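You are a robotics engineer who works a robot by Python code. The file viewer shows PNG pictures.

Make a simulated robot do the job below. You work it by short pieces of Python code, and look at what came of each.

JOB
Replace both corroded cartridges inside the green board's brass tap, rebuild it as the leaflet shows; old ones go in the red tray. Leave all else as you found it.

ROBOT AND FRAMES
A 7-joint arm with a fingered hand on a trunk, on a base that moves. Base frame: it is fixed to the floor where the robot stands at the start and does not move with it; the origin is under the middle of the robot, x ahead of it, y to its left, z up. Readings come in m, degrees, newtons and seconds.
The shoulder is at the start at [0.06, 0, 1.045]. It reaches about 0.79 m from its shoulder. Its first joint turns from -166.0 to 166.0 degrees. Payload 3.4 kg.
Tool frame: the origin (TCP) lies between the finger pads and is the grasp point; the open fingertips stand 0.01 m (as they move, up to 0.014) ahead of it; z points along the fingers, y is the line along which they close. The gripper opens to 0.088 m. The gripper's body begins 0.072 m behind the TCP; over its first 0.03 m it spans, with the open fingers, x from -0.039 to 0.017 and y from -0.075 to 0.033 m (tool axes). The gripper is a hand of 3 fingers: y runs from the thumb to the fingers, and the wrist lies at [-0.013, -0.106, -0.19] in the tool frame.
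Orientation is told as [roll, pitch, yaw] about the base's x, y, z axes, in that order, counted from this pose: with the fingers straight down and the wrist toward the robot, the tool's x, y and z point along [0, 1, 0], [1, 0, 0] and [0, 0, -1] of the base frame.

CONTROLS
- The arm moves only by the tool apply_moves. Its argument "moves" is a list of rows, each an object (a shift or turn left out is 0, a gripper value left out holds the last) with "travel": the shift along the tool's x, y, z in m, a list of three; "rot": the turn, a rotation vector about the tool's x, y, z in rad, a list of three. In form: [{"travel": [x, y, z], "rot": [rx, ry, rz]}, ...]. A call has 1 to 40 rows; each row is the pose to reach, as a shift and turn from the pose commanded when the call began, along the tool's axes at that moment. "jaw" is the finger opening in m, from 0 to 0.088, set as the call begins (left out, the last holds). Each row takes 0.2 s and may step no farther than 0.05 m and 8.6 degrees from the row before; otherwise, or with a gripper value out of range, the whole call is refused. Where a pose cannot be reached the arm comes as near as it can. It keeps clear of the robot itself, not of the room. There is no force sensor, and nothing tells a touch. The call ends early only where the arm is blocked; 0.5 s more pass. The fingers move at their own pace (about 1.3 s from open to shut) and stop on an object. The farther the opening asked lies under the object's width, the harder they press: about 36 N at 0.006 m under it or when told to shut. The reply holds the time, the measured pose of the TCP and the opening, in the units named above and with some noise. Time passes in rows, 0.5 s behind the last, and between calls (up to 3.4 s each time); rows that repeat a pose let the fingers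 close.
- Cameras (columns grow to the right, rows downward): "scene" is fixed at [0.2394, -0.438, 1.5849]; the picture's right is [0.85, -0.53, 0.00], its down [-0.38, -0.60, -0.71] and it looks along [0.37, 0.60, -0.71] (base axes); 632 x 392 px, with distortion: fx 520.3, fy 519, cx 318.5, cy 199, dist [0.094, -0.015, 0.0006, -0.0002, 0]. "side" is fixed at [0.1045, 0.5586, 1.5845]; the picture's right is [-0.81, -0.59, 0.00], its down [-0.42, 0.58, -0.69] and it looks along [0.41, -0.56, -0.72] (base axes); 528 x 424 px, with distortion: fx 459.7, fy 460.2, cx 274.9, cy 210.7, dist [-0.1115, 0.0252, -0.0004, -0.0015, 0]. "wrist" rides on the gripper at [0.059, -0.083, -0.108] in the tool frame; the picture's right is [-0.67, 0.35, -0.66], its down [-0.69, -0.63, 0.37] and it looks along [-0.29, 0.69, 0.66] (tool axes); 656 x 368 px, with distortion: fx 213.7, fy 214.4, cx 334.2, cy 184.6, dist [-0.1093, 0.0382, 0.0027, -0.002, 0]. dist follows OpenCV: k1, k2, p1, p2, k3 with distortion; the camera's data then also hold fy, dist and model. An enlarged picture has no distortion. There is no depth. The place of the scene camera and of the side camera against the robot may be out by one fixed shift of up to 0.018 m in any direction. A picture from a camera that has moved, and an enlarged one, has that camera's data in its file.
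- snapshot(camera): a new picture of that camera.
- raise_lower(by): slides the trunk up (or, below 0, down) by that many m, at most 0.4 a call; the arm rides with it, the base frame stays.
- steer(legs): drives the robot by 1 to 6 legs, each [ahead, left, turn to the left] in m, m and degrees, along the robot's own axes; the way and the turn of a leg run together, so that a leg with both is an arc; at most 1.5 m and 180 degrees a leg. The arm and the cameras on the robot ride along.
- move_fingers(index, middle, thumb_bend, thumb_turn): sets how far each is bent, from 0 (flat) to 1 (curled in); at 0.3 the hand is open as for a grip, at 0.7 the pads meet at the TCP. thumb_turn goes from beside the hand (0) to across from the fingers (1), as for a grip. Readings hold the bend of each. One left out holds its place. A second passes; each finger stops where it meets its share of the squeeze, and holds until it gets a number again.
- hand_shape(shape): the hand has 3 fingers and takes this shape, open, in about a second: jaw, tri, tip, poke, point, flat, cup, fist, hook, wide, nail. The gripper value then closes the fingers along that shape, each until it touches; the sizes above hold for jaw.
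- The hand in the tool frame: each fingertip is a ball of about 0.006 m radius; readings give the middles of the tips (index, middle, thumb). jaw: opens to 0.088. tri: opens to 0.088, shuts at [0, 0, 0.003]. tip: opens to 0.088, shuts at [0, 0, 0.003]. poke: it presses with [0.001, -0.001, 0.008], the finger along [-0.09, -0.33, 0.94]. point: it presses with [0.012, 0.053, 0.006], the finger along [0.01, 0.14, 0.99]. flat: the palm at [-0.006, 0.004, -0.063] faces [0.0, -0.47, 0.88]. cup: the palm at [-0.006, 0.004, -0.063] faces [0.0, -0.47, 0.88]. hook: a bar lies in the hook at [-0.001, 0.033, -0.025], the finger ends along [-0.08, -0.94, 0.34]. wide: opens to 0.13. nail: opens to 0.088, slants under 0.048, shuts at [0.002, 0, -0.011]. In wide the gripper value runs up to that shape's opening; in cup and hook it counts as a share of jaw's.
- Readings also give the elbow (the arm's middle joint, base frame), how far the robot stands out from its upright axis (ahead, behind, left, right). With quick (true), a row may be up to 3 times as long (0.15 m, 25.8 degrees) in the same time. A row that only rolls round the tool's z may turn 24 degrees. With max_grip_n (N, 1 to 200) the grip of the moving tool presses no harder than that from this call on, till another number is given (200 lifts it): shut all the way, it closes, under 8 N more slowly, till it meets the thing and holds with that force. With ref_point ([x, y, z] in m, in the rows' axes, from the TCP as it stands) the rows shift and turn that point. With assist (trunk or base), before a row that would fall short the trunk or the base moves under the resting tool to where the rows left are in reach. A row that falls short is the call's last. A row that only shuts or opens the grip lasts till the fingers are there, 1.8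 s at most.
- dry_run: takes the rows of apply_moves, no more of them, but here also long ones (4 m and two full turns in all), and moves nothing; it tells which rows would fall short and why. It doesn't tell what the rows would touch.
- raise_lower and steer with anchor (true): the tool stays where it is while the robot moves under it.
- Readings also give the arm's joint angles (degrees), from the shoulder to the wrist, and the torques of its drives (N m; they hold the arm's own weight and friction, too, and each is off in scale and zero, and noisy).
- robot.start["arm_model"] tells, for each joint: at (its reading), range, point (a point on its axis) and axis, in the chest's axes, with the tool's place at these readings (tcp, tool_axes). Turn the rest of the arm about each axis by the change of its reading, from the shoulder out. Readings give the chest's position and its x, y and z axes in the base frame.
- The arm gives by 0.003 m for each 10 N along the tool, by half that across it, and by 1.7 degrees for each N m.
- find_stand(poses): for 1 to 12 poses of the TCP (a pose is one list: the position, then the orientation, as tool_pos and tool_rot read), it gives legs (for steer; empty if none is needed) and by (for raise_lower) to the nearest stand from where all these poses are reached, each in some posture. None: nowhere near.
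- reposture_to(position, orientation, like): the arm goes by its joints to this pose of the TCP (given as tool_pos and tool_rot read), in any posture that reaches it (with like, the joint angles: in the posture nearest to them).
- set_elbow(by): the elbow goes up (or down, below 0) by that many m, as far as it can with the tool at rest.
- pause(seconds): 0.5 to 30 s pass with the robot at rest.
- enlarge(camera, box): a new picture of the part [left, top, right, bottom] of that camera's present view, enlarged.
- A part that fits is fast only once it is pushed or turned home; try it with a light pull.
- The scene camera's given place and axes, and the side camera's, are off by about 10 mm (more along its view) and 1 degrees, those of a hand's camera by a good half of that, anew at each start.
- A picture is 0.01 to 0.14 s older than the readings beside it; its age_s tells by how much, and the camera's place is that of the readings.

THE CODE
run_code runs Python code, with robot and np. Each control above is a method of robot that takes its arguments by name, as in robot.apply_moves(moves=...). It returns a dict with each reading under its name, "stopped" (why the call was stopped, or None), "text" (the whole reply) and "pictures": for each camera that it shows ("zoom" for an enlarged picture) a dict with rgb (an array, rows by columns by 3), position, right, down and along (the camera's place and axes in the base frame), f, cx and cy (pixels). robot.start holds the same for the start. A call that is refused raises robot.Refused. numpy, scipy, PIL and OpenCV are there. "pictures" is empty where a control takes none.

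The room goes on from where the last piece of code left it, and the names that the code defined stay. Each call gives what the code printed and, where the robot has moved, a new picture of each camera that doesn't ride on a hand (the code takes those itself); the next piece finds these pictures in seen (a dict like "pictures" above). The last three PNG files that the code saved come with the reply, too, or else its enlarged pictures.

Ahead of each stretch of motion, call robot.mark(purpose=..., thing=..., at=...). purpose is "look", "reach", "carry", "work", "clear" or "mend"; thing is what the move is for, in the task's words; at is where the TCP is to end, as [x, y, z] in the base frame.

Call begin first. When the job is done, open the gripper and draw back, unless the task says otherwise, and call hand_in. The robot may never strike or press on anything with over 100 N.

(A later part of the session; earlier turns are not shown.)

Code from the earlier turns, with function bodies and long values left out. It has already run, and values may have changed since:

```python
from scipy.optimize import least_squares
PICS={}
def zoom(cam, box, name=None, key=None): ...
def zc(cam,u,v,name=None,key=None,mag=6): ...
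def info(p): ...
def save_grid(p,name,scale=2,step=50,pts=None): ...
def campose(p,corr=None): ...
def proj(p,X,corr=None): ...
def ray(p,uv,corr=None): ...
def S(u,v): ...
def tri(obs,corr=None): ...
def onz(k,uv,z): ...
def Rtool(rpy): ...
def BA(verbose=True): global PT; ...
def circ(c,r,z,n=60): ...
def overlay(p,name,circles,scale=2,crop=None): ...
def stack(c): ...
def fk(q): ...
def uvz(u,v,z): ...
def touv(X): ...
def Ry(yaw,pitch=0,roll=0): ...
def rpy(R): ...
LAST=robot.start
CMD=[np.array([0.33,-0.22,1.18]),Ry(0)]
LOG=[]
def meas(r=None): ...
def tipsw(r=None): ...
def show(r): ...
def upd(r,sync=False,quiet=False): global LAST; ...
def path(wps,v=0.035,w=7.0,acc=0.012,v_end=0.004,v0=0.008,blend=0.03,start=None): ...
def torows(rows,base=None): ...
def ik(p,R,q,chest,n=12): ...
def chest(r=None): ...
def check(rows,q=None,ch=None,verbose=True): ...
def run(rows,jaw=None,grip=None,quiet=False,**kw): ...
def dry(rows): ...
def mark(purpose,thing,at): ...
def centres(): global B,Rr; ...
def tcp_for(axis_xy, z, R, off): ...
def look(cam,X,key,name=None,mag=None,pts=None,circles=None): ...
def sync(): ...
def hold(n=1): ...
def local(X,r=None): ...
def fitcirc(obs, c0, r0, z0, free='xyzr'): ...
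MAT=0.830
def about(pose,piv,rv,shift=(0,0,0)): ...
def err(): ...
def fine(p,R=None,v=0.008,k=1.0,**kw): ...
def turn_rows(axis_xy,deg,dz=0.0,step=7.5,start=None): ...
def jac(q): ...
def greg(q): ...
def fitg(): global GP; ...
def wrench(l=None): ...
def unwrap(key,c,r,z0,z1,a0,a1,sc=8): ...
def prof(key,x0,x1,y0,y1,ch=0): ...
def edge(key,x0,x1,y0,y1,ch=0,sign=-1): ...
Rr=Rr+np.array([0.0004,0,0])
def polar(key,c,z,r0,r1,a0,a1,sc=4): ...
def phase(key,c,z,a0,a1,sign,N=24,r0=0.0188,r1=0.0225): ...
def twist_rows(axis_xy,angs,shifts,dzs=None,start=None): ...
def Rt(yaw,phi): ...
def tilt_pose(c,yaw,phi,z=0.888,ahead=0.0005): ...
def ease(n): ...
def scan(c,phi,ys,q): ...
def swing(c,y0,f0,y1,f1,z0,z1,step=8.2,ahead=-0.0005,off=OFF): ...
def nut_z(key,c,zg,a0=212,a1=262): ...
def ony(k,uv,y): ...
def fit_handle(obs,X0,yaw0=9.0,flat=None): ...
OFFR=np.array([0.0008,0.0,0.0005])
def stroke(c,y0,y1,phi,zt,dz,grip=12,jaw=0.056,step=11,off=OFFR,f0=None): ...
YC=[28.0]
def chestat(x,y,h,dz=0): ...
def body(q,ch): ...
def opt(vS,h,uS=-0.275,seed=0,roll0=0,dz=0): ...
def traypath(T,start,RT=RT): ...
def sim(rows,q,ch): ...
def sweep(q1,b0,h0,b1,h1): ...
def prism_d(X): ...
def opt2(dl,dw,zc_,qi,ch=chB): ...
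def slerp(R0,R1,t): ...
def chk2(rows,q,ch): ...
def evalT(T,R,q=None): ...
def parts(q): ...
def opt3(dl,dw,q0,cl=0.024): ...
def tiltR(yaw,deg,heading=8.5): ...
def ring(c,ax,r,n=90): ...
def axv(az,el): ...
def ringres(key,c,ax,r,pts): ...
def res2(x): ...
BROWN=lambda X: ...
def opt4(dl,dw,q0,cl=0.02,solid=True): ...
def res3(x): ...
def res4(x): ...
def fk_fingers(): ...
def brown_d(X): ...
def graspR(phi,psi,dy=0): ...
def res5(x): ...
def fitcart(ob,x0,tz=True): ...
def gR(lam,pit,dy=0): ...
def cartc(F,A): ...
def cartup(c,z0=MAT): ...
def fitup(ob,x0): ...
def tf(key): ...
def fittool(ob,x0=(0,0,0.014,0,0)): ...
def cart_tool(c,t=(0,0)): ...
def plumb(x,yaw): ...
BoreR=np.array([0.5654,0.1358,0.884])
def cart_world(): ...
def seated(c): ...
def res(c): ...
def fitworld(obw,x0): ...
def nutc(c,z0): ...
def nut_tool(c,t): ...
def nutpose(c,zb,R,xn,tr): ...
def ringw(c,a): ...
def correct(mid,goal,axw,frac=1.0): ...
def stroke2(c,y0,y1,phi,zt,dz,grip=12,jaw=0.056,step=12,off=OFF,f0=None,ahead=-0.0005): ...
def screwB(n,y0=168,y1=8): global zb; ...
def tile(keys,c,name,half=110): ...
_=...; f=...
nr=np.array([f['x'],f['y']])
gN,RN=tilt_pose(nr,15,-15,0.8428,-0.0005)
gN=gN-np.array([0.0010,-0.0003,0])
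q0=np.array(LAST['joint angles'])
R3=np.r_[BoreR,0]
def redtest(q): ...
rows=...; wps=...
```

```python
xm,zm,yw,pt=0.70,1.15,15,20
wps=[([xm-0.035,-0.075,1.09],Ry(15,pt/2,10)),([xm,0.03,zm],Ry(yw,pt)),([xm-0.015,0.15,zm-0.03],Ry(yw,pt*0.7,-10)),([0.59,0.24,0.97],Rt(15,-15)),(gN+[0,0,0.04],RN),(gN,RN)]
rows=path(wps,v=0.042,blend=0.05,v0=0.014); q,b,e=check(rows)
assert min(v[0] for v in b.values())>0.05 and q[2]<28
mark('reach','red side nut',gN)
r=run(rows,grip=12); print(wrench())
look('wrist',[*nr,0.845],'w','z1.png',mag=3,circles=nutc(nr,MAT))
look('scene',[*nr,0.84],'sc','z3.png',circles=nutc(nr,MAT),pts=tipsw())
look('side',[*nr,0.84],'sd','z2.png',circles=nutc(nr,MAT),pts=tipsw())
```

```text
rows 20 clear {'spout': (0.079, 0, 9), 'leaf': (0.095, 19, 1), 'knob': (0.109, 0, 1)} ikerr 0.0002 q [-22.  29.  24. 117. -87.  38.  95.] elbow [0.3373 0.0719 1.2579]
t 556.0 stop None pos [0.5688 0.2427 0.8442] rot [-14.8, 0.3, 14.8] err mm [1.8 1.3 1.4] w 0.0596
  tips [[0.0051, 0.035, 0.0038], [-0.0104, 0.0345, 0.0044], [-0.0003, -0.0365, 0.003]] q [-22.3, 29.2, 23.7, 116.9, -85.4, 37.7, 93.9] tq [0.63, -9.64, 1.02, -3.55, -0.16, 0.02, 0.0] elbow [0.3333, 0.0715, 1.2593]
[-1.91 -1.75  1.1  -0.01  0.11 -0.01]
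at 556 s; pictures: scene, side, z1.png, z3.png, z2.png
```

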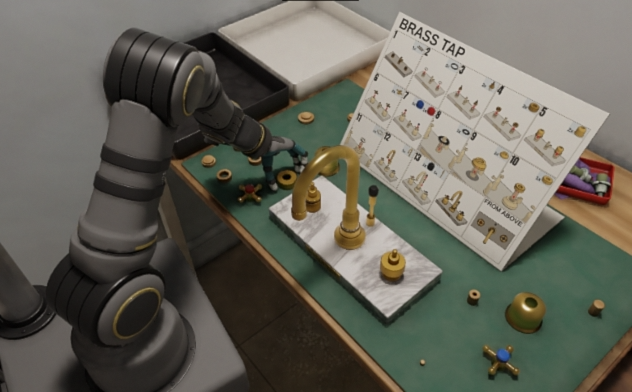

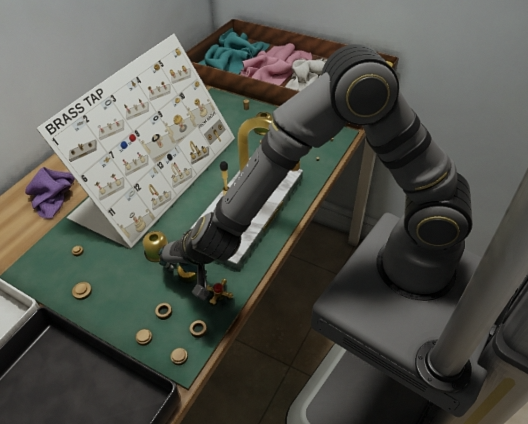

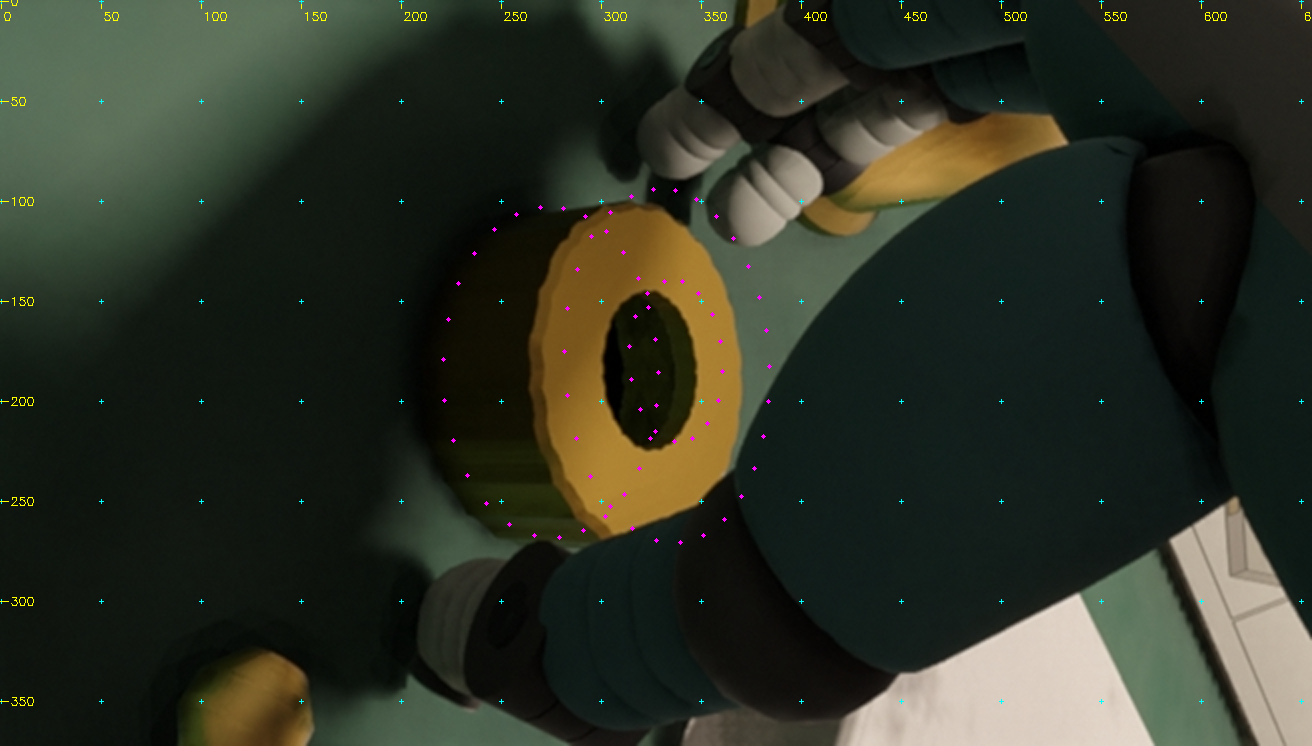

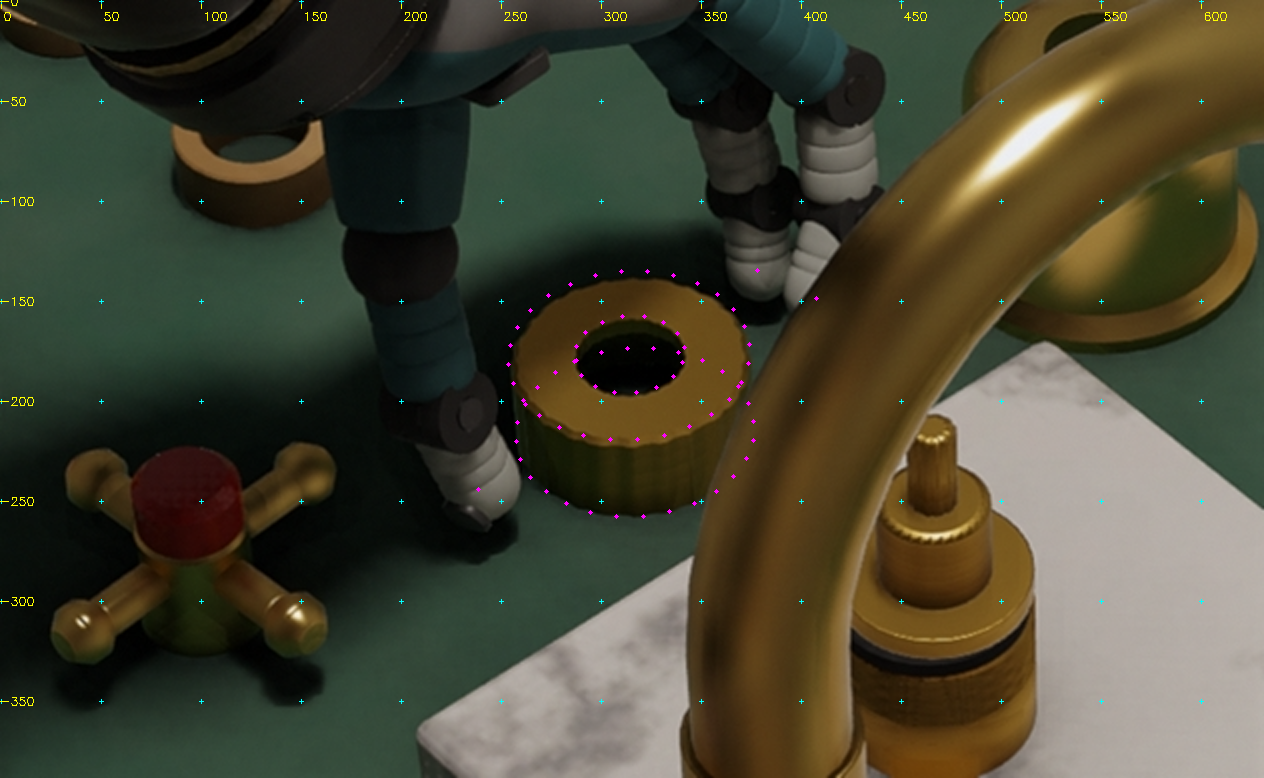

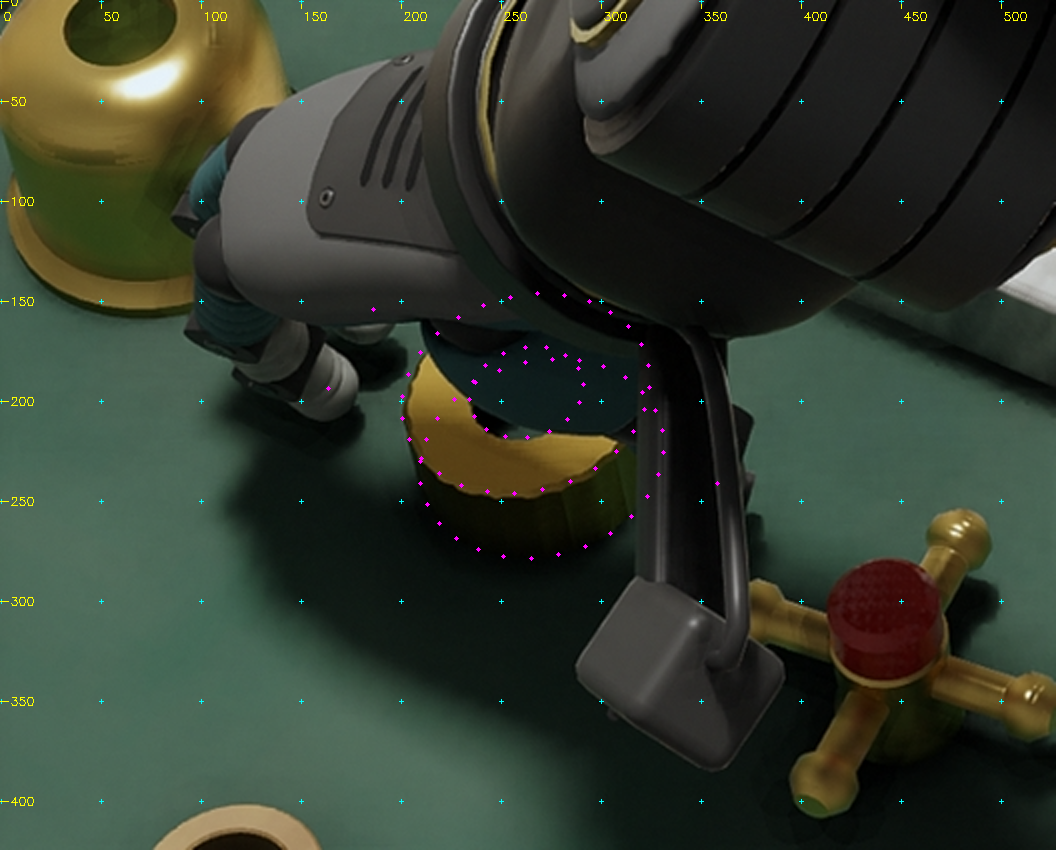

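```python
pm,Rm=meas(); a0=np.array([0,0,-1.])@Rm; print(local([*nr,MAT]),a0)
ob=[('w',-0.0185,0.0094,[(650,291),(615,320),(602,372),(618,430),(655,450),(688,415),(696,370),(682,315)]),
    ('w',-0.0185,0.0197,[(640,205),(590,228),(555,285),(541,365),(555,445),(590,512),(700,240),(735,330),(740,410)])]
tf('w')
for zz in (0.012,0.0135,0.015):
    def res(c): 
        c3=np.array([c[0],c[1],zz]); return np.concatenate([ringres(k+'T',c3+s*a0,a0,r_,pts) for k,s,r_,pts in ob])
    so=least_squares(res,[0,0],x_scale=1e-3); print(zz,so.x,so.fun.std(),'at tip level',np.r_[so.x,zz]-a0*(zz-0.003)/a0[2])
```

```text
[ 0.0018 -0.0011  0.0142] [0.2554 0.0052 0.9668]
0.012 [ 0.004  -0.0039] 1.988229197871993 at tip level [ 0.0016 -0.0039  0.003 ]
0.0135 [ 0.0032 -0.0028] 1.6072678526754425 at tip level [ 0.0005 -0.0029  0.003 ]
0.015 [ 0.0025 -0.0018] 1.4026948565312105 at tip level [-0.0007 -0.0018  0.003 ]
at 556 s; pictures: none, as the robot has not moved
```

```python
r=run([(CMD[0]+[-0.0012,-0.0004,-0.0006],CMD[1])]*2+[(CMD[0]+[-0.0012,-0.0004,-0.0006],CMD[1])]*5,jaw=0.0,grip=12)
mark('carry','red side nut',[*BoreR,0.91])
r=run(path([(CMD[0]+[0,0,0.025],CMD[1])],v=0.012,v0=0.004,v_end=0.01))
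pm,Rm=meas()
look('wrist',pm,'w',mag=3); k=tf('w'); save_grid(PICS[k],'z1.png',pts=proj(PICS[k],nut_tool([0.003,-0.001,0.0135],a0[:2]/a0[2])))
look('scene',[*nr,0.865],'sc','z3.png',circles=nutc(nr,MAT+0.025))
```

```text
t 558.0 stop None pos [0.5678 0.2415 0.8433] rot [-14.8, 0.3, 14.8] err mm [2.  0.5 1.1] w 0.0329
  tips [[0.0054, 0.0219, 0.0028], [-0.0091, 0.0198, 0.0032], [0.0003, -0.0265, 0.0016]] q [-22.3, 28.9, 23.7, 117.3, -85.6, 37.6, 94.2] tq [0.07, -9.55, 0.84, -4.18, -0.31, 0.16, 0.08] elbow [0.3365, 0.0708, 1.2585]
t 559.2 stop None pos [0.565  0.2415 0.8684] rot [-14.8, 0.3, 14.8] err mm [-0.8  0.5  1.2] w 0.0326
  tips [[0.0052, 0.0211, 0.003], [-0.0096, 0.0192, 0.0032], [0.0011, -0.0256, 0.0022]] q [-20.8, 24.8, 25.4, 117.6, -79.6, 37.9, 88.1] tq [0.25, -9.57, 1.06, -4.5, -0.25, 0.19, -0.01] elbow [0.3221, 0.0633, 1.2701]
at 559 s; pictures: scene, side, z1.png, z3.png
```

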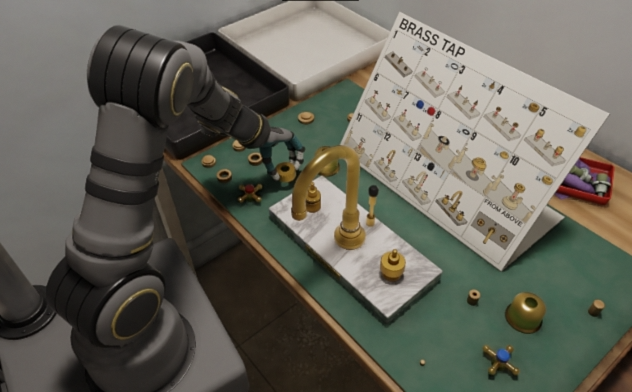

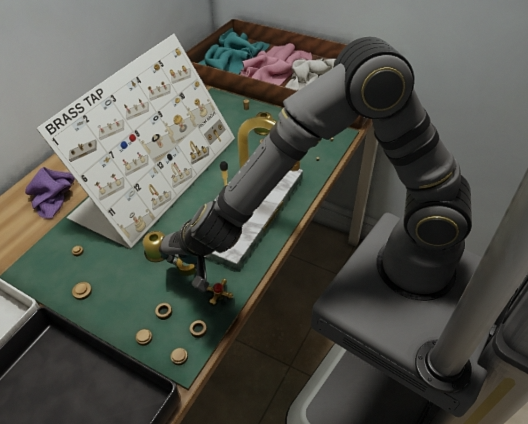

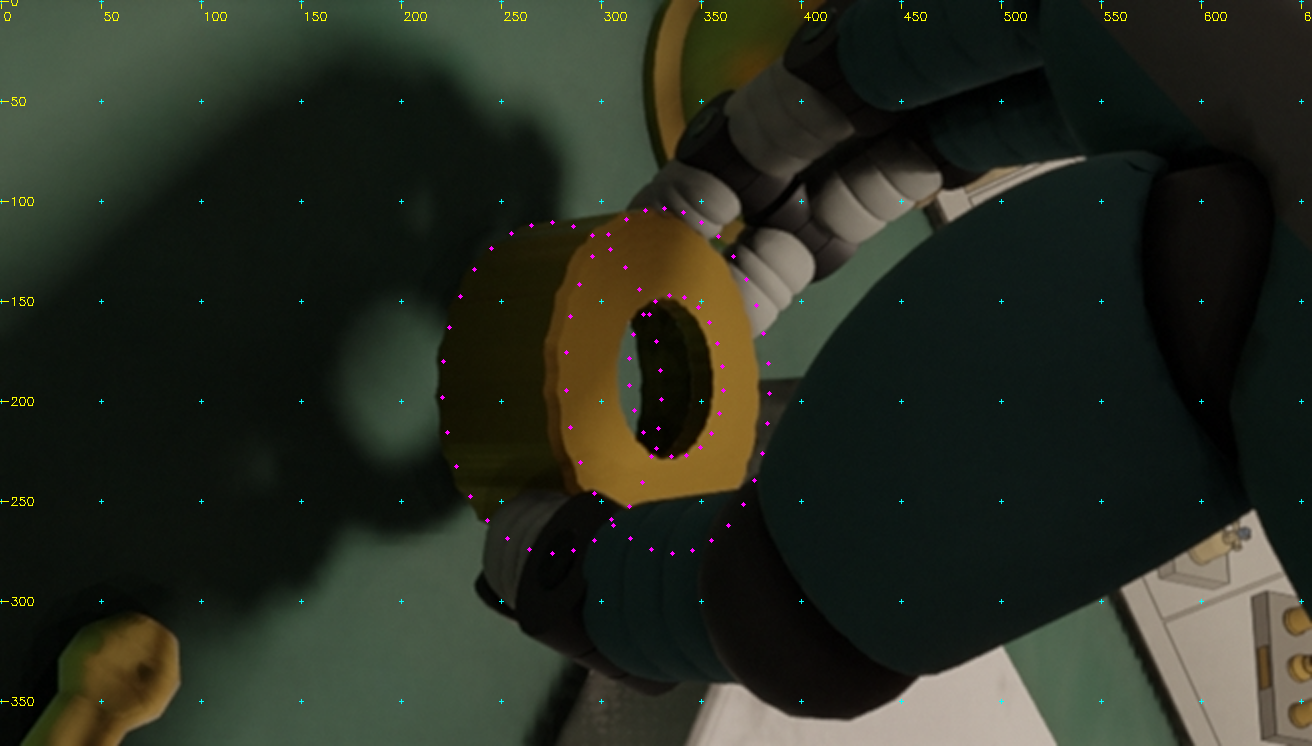

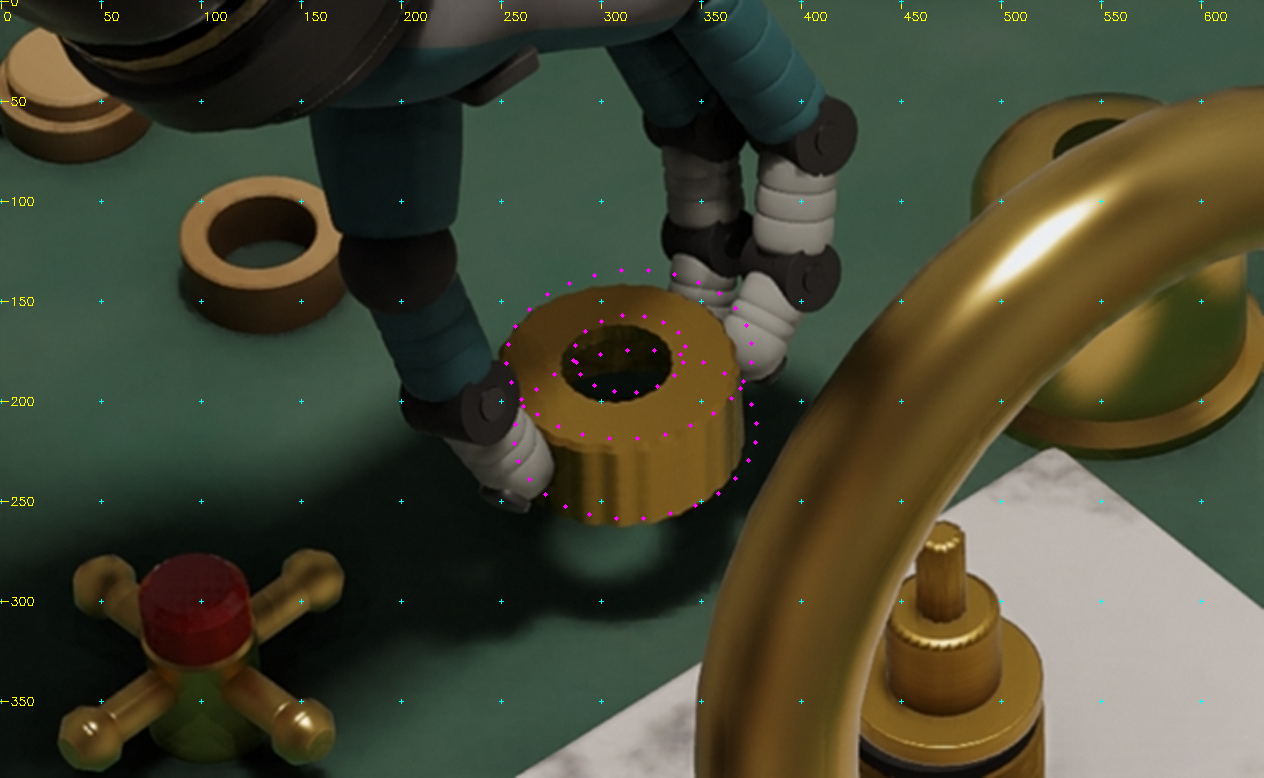

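```python
ob=[('w',-0.0185,0.0094,[(665,298),(632,325),(618,385),(635,440),(668,459),(703,430),(713,375),(698,320)]),
    ('w',-0.0185,0.0197,[(645,210),(600,240),(568,300),(556,375),(570,455),(600,495),(710,240),(748,320),(759,400),(745,480)]),
    ('w',0,0.0205,[(437,385),(445,325),(470,270),(447,450),(480,518),(530,228)])]
xx=fittool(ob,(0.003,-0.001,0.0135,0.26,0))
xn=np.array([0.0032,-0.0018,0.0138,xx[3],xx[4]])
tr=np.array([0.0012,-0.0006,0.0]); Ra=Rt(20,-15)
wps=[(CMD[0]+[0,-0.005,0.07],Rt(17,-15)),nutpose(BoreR+[0,0.03],0.945,Ra,xn,tr),nutpose(BoreR,0.94,Ra,xn,tr),nutpose(BoreR,0.894,Ra,xn,tr)]
rows=path(wps,v=0.028,blend=0.02,v0=0.012); check(rows); print(np.round([p+R@xn[:3] for p,R in rows],4))
mark('carry','red side nut',rows[-1][0])
r=run(rows); YC[0]=20
pm,Rm=meas(); print(wrench())
look('wrist',pm,'w',mag=3); k=tf('w'); save_grid(PICS[k],'z1.png',pts=proj(PICS[k],nut_tool(xn[:3],xn[3:])))
look('side',[*BoreR,0.9],'sd','z2.png',circles=nutc(BoreR,0.894))
look('scene',[*BoreR,0.9],'sc','z3.png',circles=nutc(BoreR,0.894))
```

```text
tool: flange underside [ 0.0026 -0.0004  0.0159] tilt deg [14.5 -0.2] rms 2.5 stub end [ 0.0075 -0.0005  0.0351]
Traceback (most recent call last):
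  File "code200", line 7, in <module>
    wps=[(CMD[0]+[0,-0.005,0.07],Rt(17,-15)),nutpose(BoreR+[0,0.03],0.945,Ra,xn,tr),nutpose(BoreR,0.94,Ra,xn,tr),nutpose(BoreR,0.894,Ra,xn,tr)]
                                                     ~~~~~^~~~~~~~~
ValueError: operands could not be broadcast together with shapes (3,) (2,)
at 559 s; pictures: none, as the robot has not moved
```

```python
print(BoreR); BoreR=np.array(BoreR[:2]); R3=np.r_[BoreR,0]
xn=np.array([0.0032,-0.0014,0.0142,xx[3],xx[4]])
wps=[(CMD[0]+[0,-0.005,0.07],Rt(17,-15)),nutpose(BoreR+[0,0.03],0.945,Ra,xn,tr),nutpose(BoreR,0.94,Ra,xn,tr),nutpose(BoreR,0.894,Ra,xn,tr)]
rows=path(wps,v=0.028,blend=0.02,v0=0.012); check(rows); print(np.round([p+R@xn[:3] for p,R in rows],4))
mark('carry','red side nut',rows[-1][0])
r=run(rows); YC[0]=20
pm,Rm=meas(); print(wrench())
look('wrist',pm,'w',mag=3); k=tf('w'); save_grid(PICS[k],'z1.png',pts=proj(PICS[k],nut_tool(xn[:3],xn[3:])))
look('side',[*BoreR,0.9],'sd','z2.png',circles=nutc(BoreR,0.894))
look('scene',[*BoreR,0.9],'sc','z3.png',circles=nutc(BoreR,0.894))
```

```text
[0.5654 0.1358 0.884 ]
rows 10 clear {'spout': (0.048, 9, 8), 'leaf': (0.113, 0, 1), 'knob': (0.084, 7, 1)} ikerr 0.0001 q [ -3.   4.  25. 134. -74.  19.  70.] elbow [0.2509 0.0188 1.3026]
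[[0.5646 0.2389 0.8688]
 [0.5646 0.2371 0.8935]
 [0.5646 0.2304 0.9178]
 [0.5644 0.2086 0.9312]
 [0.5643 0.1841 0.9392]
 [0.5642 0.1587 0.9432]
 [0.5642 0.1384 0.9323]
 [0.5642 0.1364 0.9136]
 [0.5642 0.1364 0.9007]
 [0.5642 0.1364 0.894 ]]
t 561.8 stop None pos [0.5666 0.1389 0.9095] rot [-14.8, 0.0, 19.9] err mm [1.3 1.5 1. ] w 0.0324
  tips [[0.0052, 0.0211, 0.003], [-0.0096, 0.0192, 0.0032], [0.0, -0.0254, 0.0029]] q [-4.5, 5.0, 23.7, 132.9, -72.7, 19.3, 68.4] tq [-0.31, -5.79, 0.38, -4.62, -0.23, 0.03, 0.06] elbow [0.2501, 0.0184, 1.3015]
[ 0.65  2.42 -1.31 -0.75 -0.03 -0.51]
at 562 s; pictures: scene, side, z1.png, z2.png, z3.png
```

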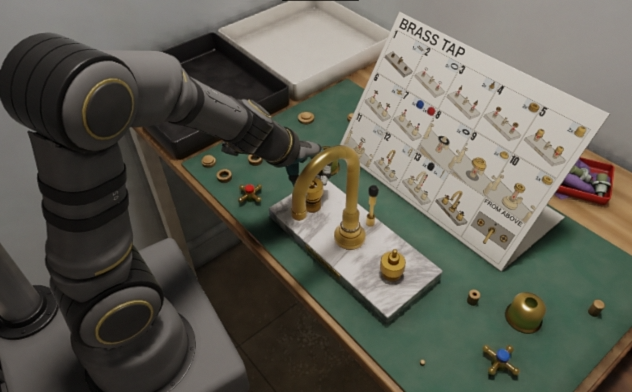

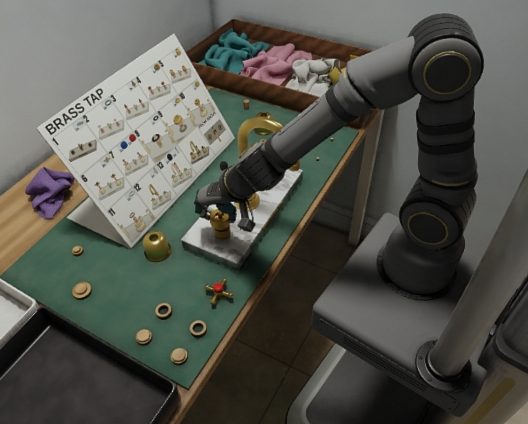

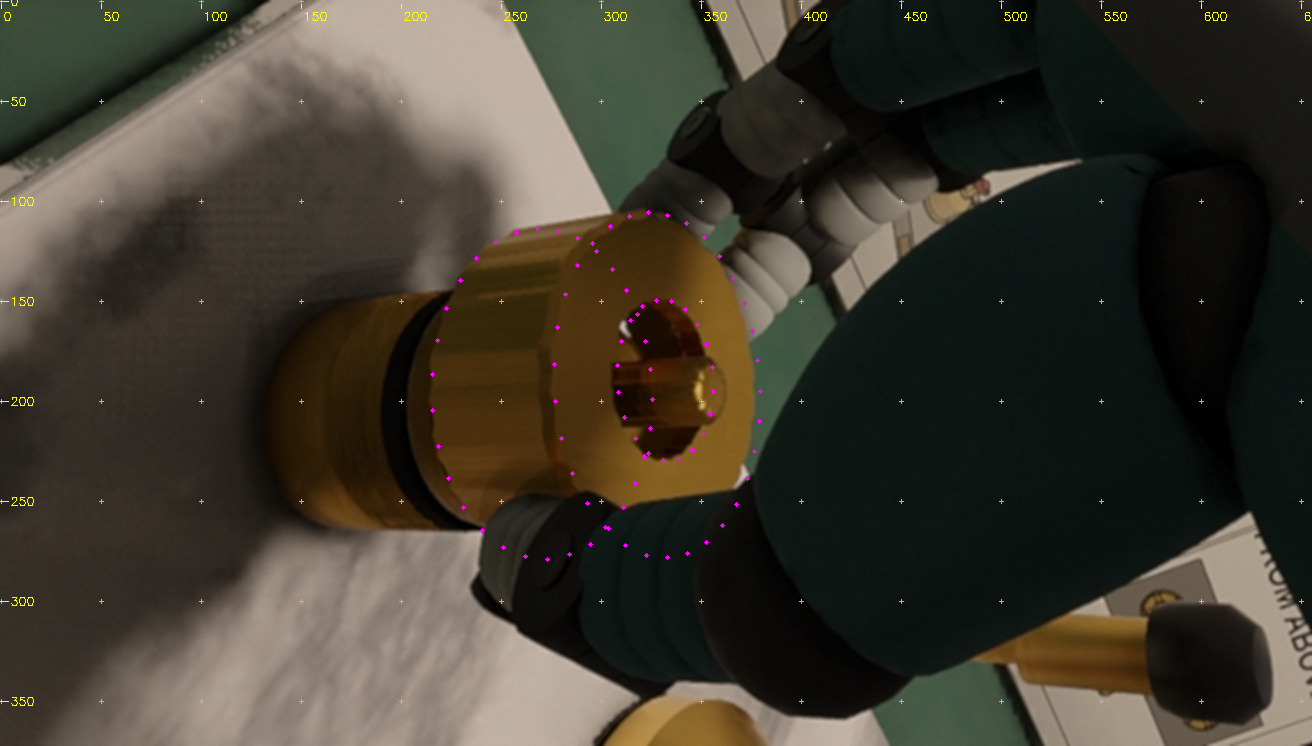

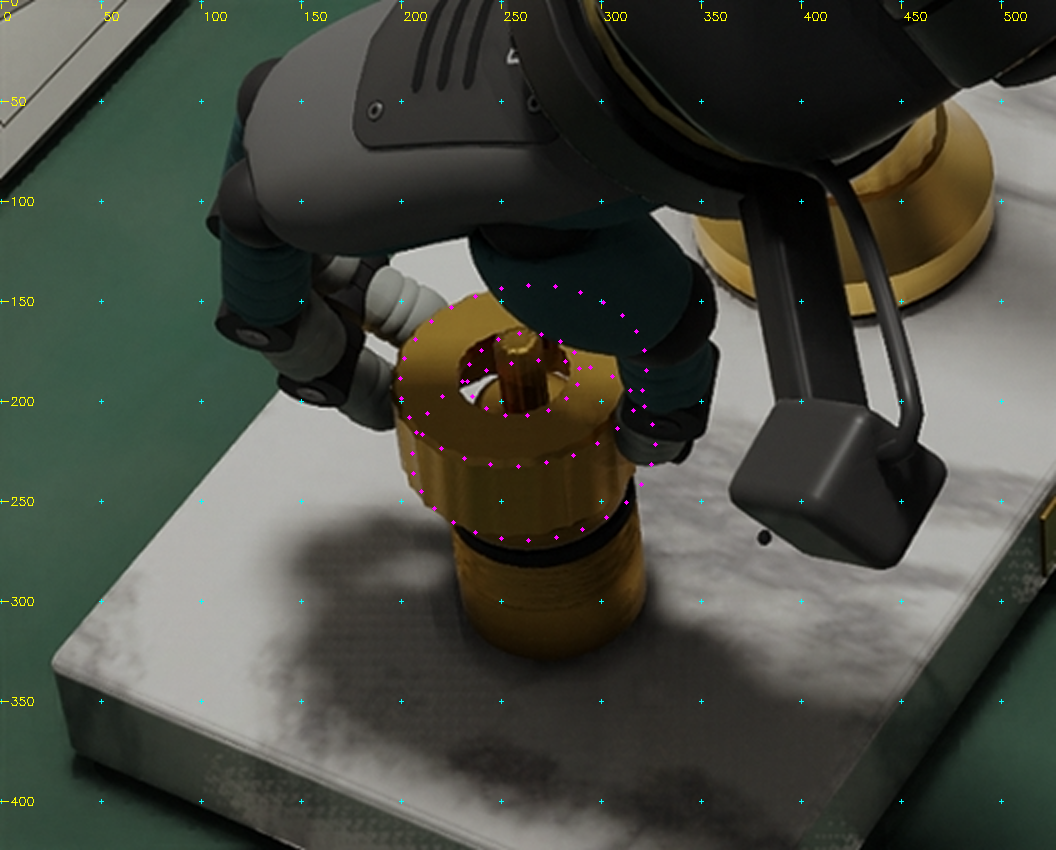

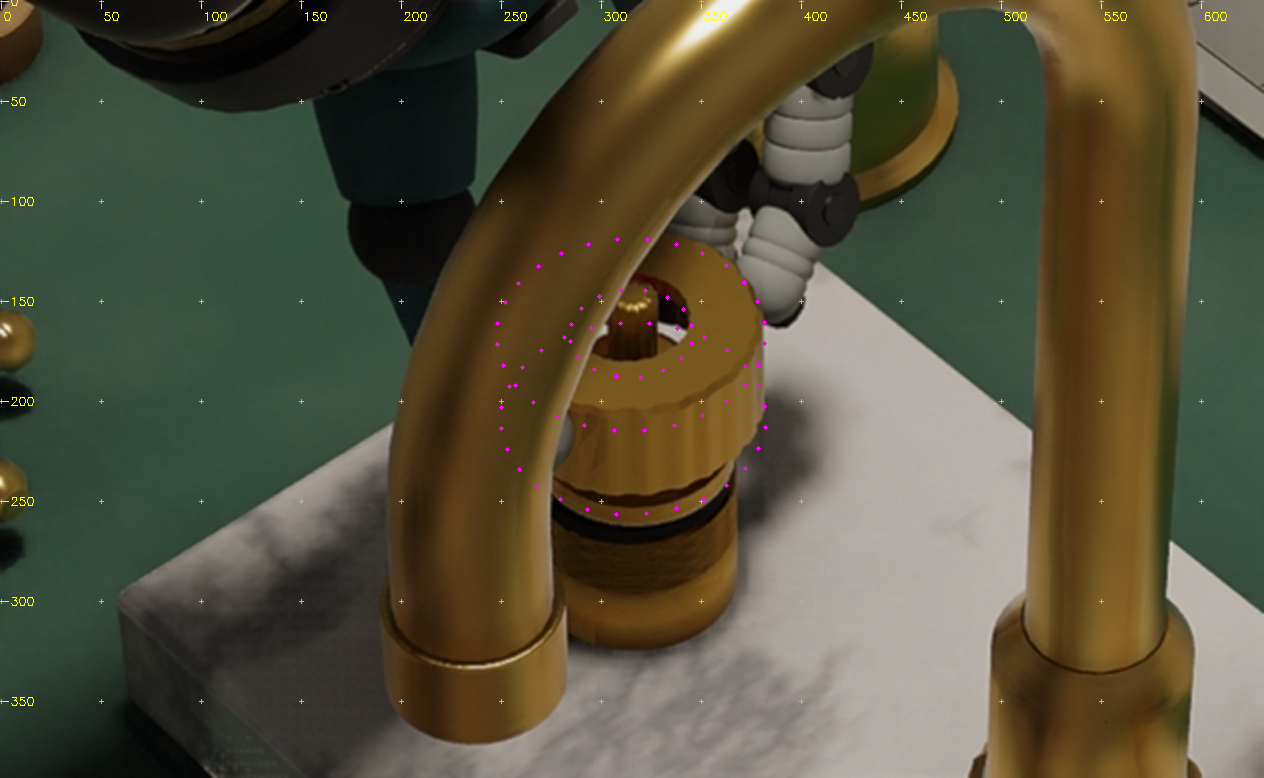

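```python
obw=[('sc',-0.0185,0.0094,[(645,274),(675,286),(689,315),(676,343),(635,360),(598,355)]),
     ('sc',-0.0185,0.0200,[(675,234),(715,250),(750,290),(757,325),(740,368),(690,400),(640,411),(585,405)]),
     ('sc',0,0.0203,[(570,483),(620,495),(670,491),(720,467),(755,428)]),
     ('sd',-0.0185,0.0200,[(394,385),(405,345),(440,310),(480,294),(410,430),(450,457),(510,467),(570,455),(610,428)]),
     ('sd',-0.0185,0.0094,[(459,378),(470,347),(500,330),(570,370),(555,400),(515,415),(475,405)]),
     ('sd',0,0.0203,[(408,480),(440,520),(490,540),(540,540),(590,522),(625,488)])]
xw,aw=fitworld(obw,[0.566,0.137,0.895,0,0]); print('hole',xw[:3]-0.0165*aw)
print('stem',onz('sc',S(633,298),0.9203),onz('sd',S(520,341),0.9203),tri([('sc',S(633,298)),('sd',S(520,341))]) if True else 0)
save_grid(PICS['sc'],'z3.png',pts=proj(PICS['sc'],np.vstack([ringw(xw[:3],aw),circ(BoreR,0.0035,0.9203,10),circ(BoreR,0.0158,0.856,30)])))
save_grid(PICS['sd'],'z2.png',pts=proj(PICS['sd'],np.vstack([ringw(xw[:3],aw),circ(BoreR,0.0035,0.9203,10),circ(BoreR,0.0158,0.856,30)])))
```

```text
world ref [0.5659 0.1376 0.8956] down axis deg [ 0.5 -0.7] rms 2.2
hole [0.5658 0.1378 0.9121]
stem [0.5657 0.1355 0.9203] [0.5655 0.1355 0.9203] (array([0.5656, 0.1354, 0.9203]), np.float64(7.741589817454062e-05))
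at 562 s; pictures: z3.png, z2.png
```

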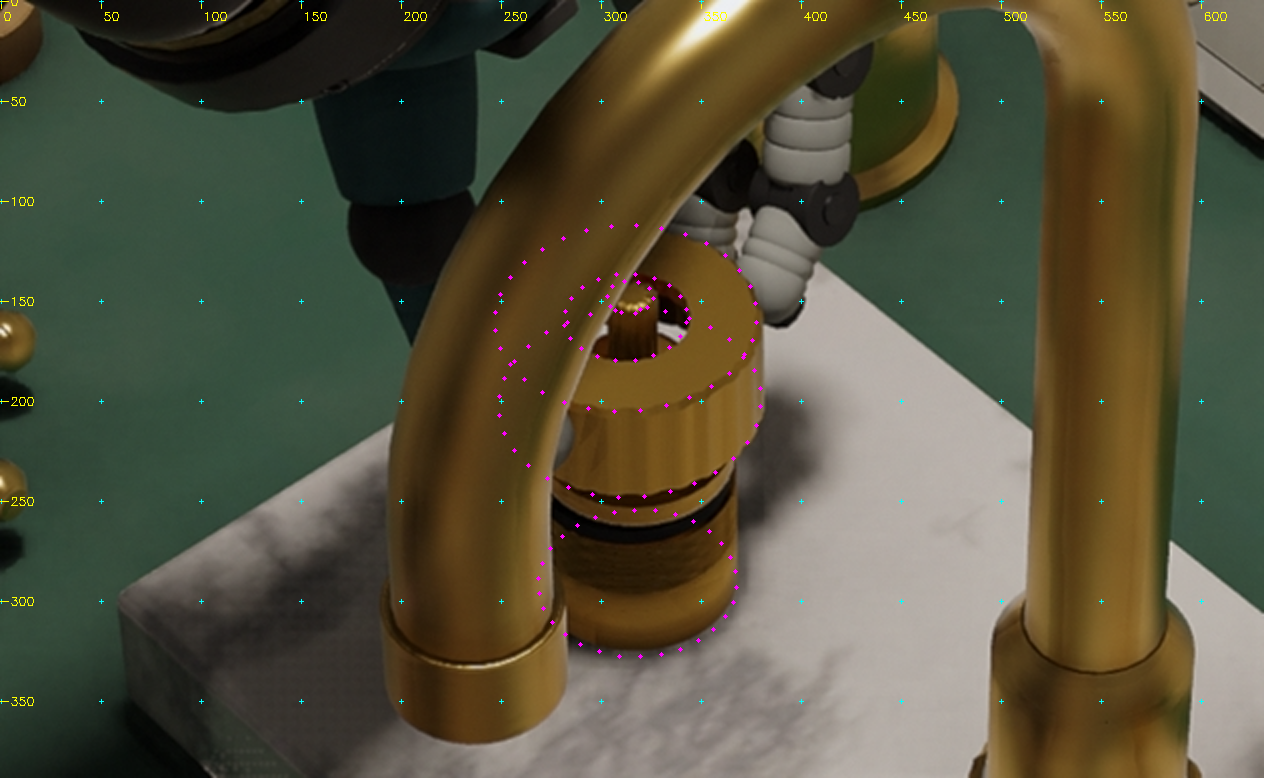

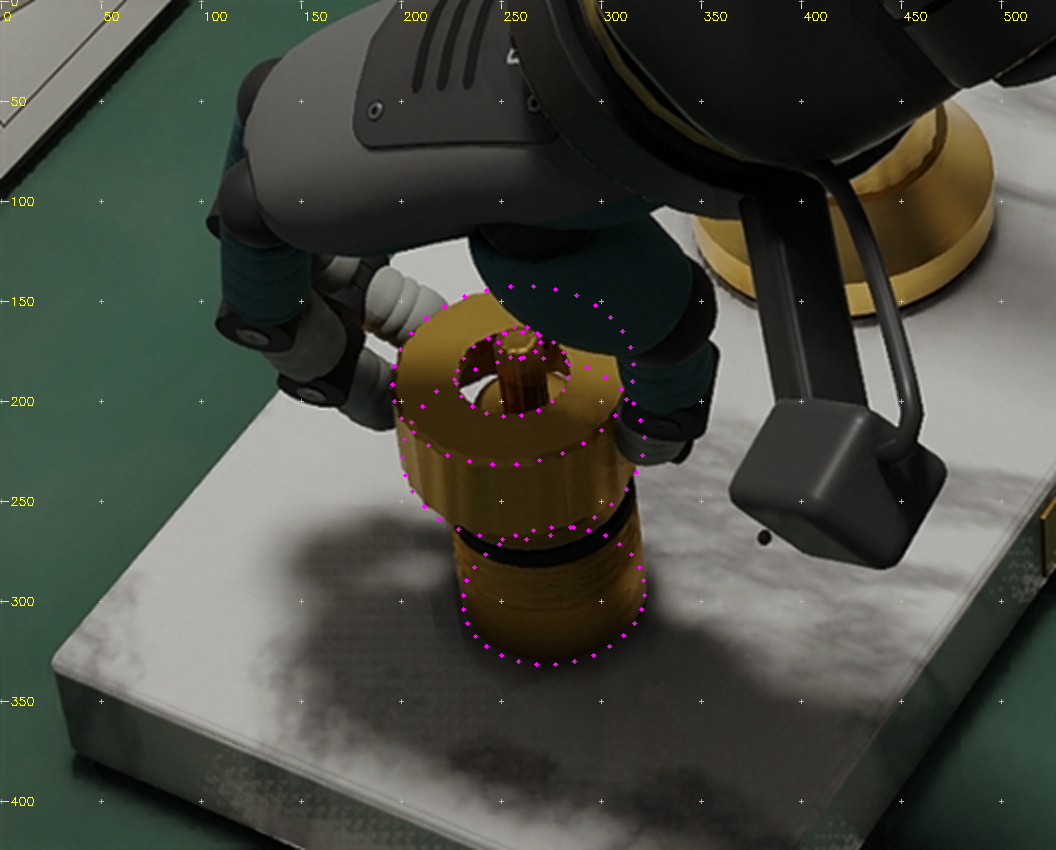

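```python
BoreR=np.array([0.5655,0.1356]); R3=np.r_[BoreR,0]
pn=CMD[0]+[-0.0003,-0.0021,-0.004]
r=run(path([(pn,CMD[1])],v=0.003,v0=0.002,v_end=0.001))
look('side',[*BoreR,0.9],'sd','z2.png',circles=nutc(BoreR,0.8915))
look('scene',[*BoreR,0.9],'sc','z3.png',circles=nutc(BoreR,0.8915))
```

```text
t 562.8 stop None pos [0.5655 0.1349 0.9052] rot [-14.9, 0.0, 19.9] err mm [ 0.5 -0.4  0.7] w 0.0324
  tips [[0.0052, 0.0211, 0.003], [-0.0096, 0.0192, 0.0032], [0.0, -0.0254, 0.0029]] q [-4.5, 5.2, 23.2, 133.7, -75.5, 18.8, 70.9] tq [0.52, -6.11, -0.16, -4.3, -0.24, -0.1, 0.07] elbow [0.2537, 0.0172, 1.3011]
at 563 s; pictures: scene, side, z2.png, z3.png
```

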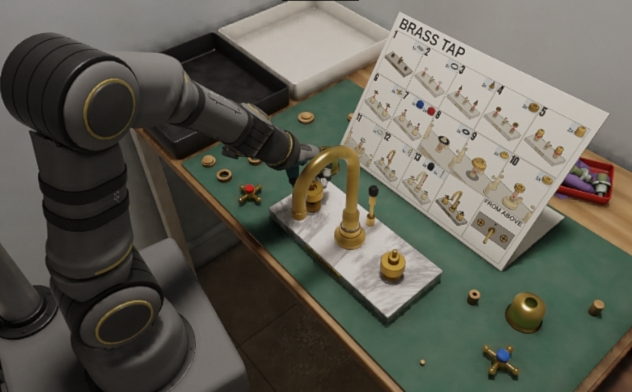

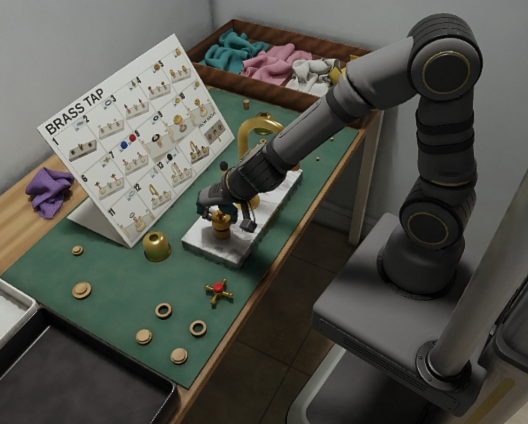

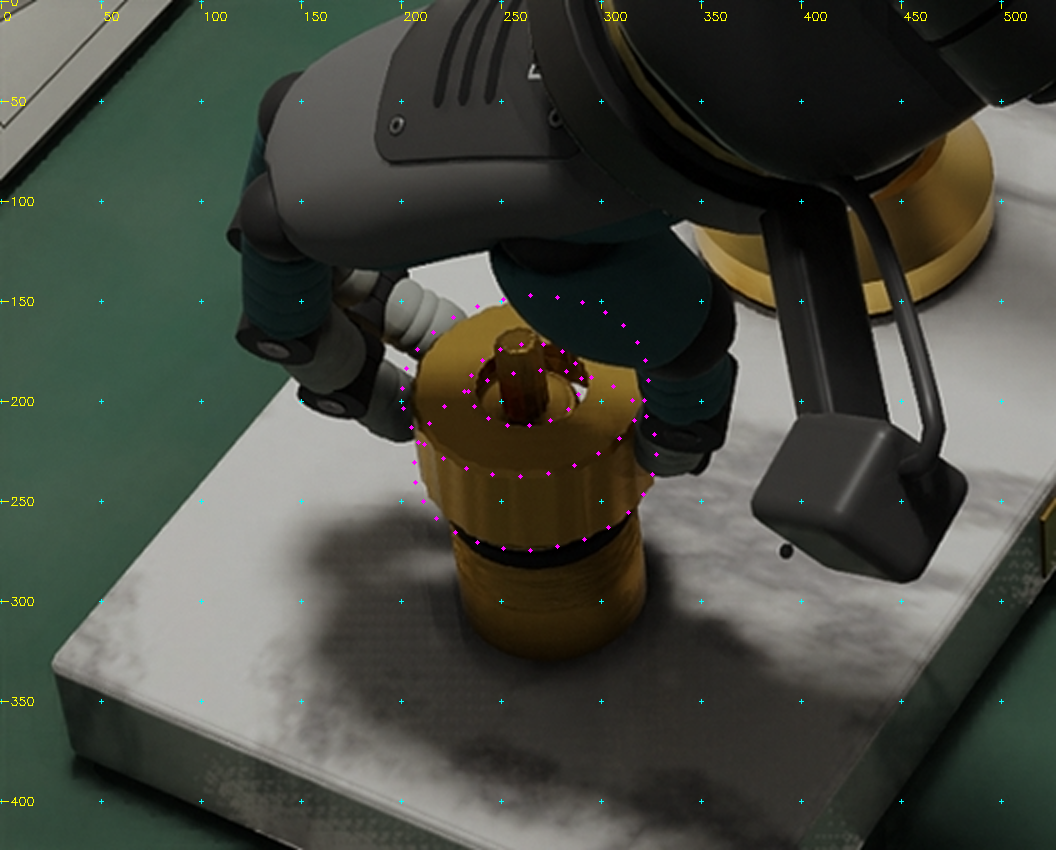

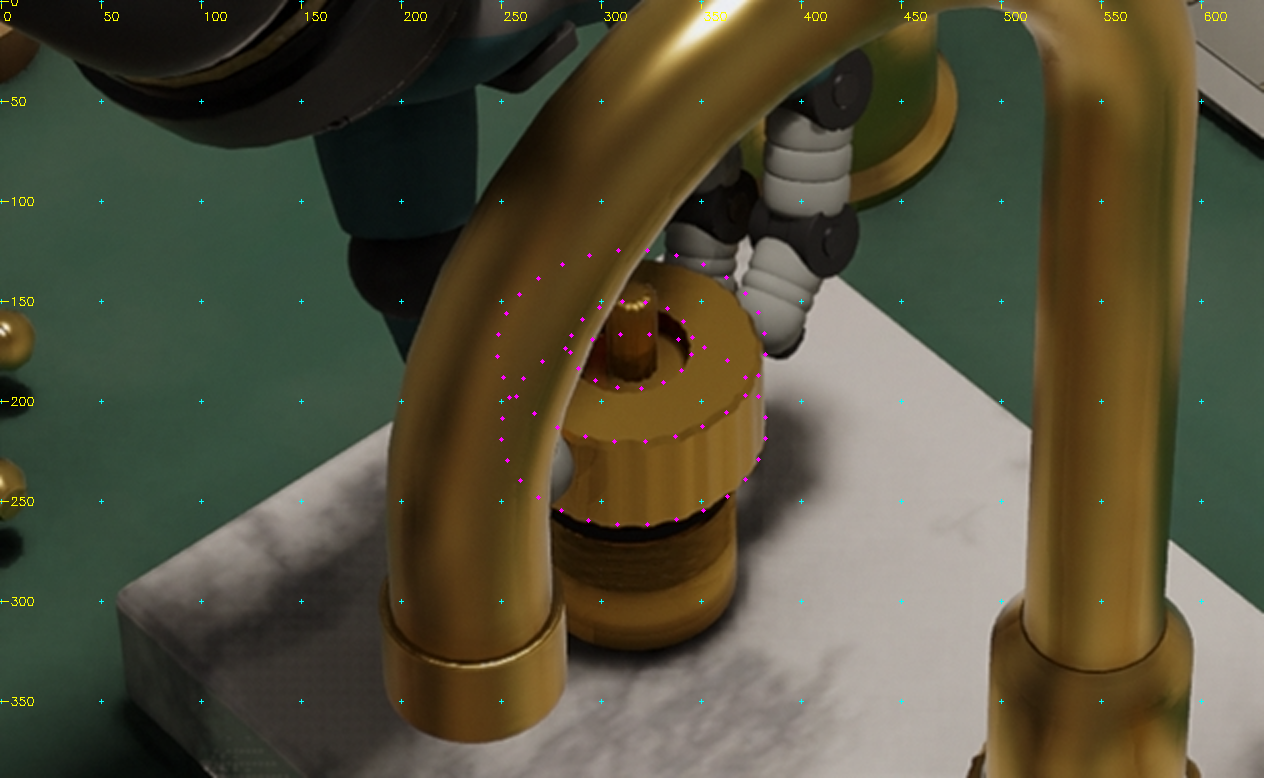

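```python
p1=CMD[0]+[0.0006,0.0007,-0.001]; p2=p1+[0,0,-0.0112]
mark('carry','red side nut',p2)
r=run([(p1,CMD[1])]+path([(p2,CMD[1])],v=0.003,v0=0.002,v_end=0.0015,start=(p1,CMD[1]))); print(wrench())
look('side',[*BoreR,0.89],'sd','z2.png',circles=nutc(BoreR,0.8812))
look('scene',[*BoreR,0.89],'sc','z3.png',circles=nutc(BoreR,0.8812))
print(nut_z('sc',Rr,0.8812,240,285))
for k in ['sc42','sc43','sc57','sc58a','sc58b','sc59','sc60_0','sc61_1','sc61_2']:
    try: print(k,nut_z(k,Rr,0.8755 if k<'sc60' else 0.88,240,285))
    except Exception as e: print(k,e)
```

```text
t 564.3 stop None pos [0.5658 0.1364 0.8944] rot [-14.9, 0.0, 19.9] err mm [0.2 0.4 2.1] w 0.032
  tips [[0.0059, 0.0211, 0.0029], [-0.0096, 0.0192, 0.0032], [0.0, -0.0254, 0.0029]] q [-5.4, 7.4, 22.5, 133.8, -82.8, 19.1, 78.1] tq [0.28, -4.71, -0.06, -3.8, -0.18, -0.09, 0.07] elbow [0.2635, 0.019, 1.298]
[ 3.2   1.48 -6.47 -0.44 -0.1  -0.3 ]
(np.float64(0.88142), 'r 20.36 amp 0.195 phase 6.81 res 0.068')
sc42 (np.float64(nan), 'r nan amp nan phase nan res nan')
sc43 (np.float64(0.87515), 'r 20.37 amp 0.255 phase 1.01 res 0.255')
sc57 (np.float64(0.87512), 'r 20.37 amp 0.250 phase 1.08 res 0.255')
sc58a (np.float64(0.87519), 'r 20.36 amp 0.234 phase 1.77 res 0.167')
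sc58b (np.float64(0.87533), 'r 20.36 amp 0.071 phase 7.05 res 0.221')
sc59 (np.float64(0.87607), 'r 20.35 amp 0.211 phase 3.53 res 0.206')
sc60_0 (np.float64(0.87719), 'r 21.84 amp 0.114 phase 1.71 res 0.374')
sc61_1 (np.float64(0.88096), 'r 20.35 amp 0.189 phase 1.05 res 0.077')
sc61_2 (np.float64(nan), 'r nan amp nan phase nan res nan')
at 564 s; pictures: scene, side, z2.png, z3.png
```

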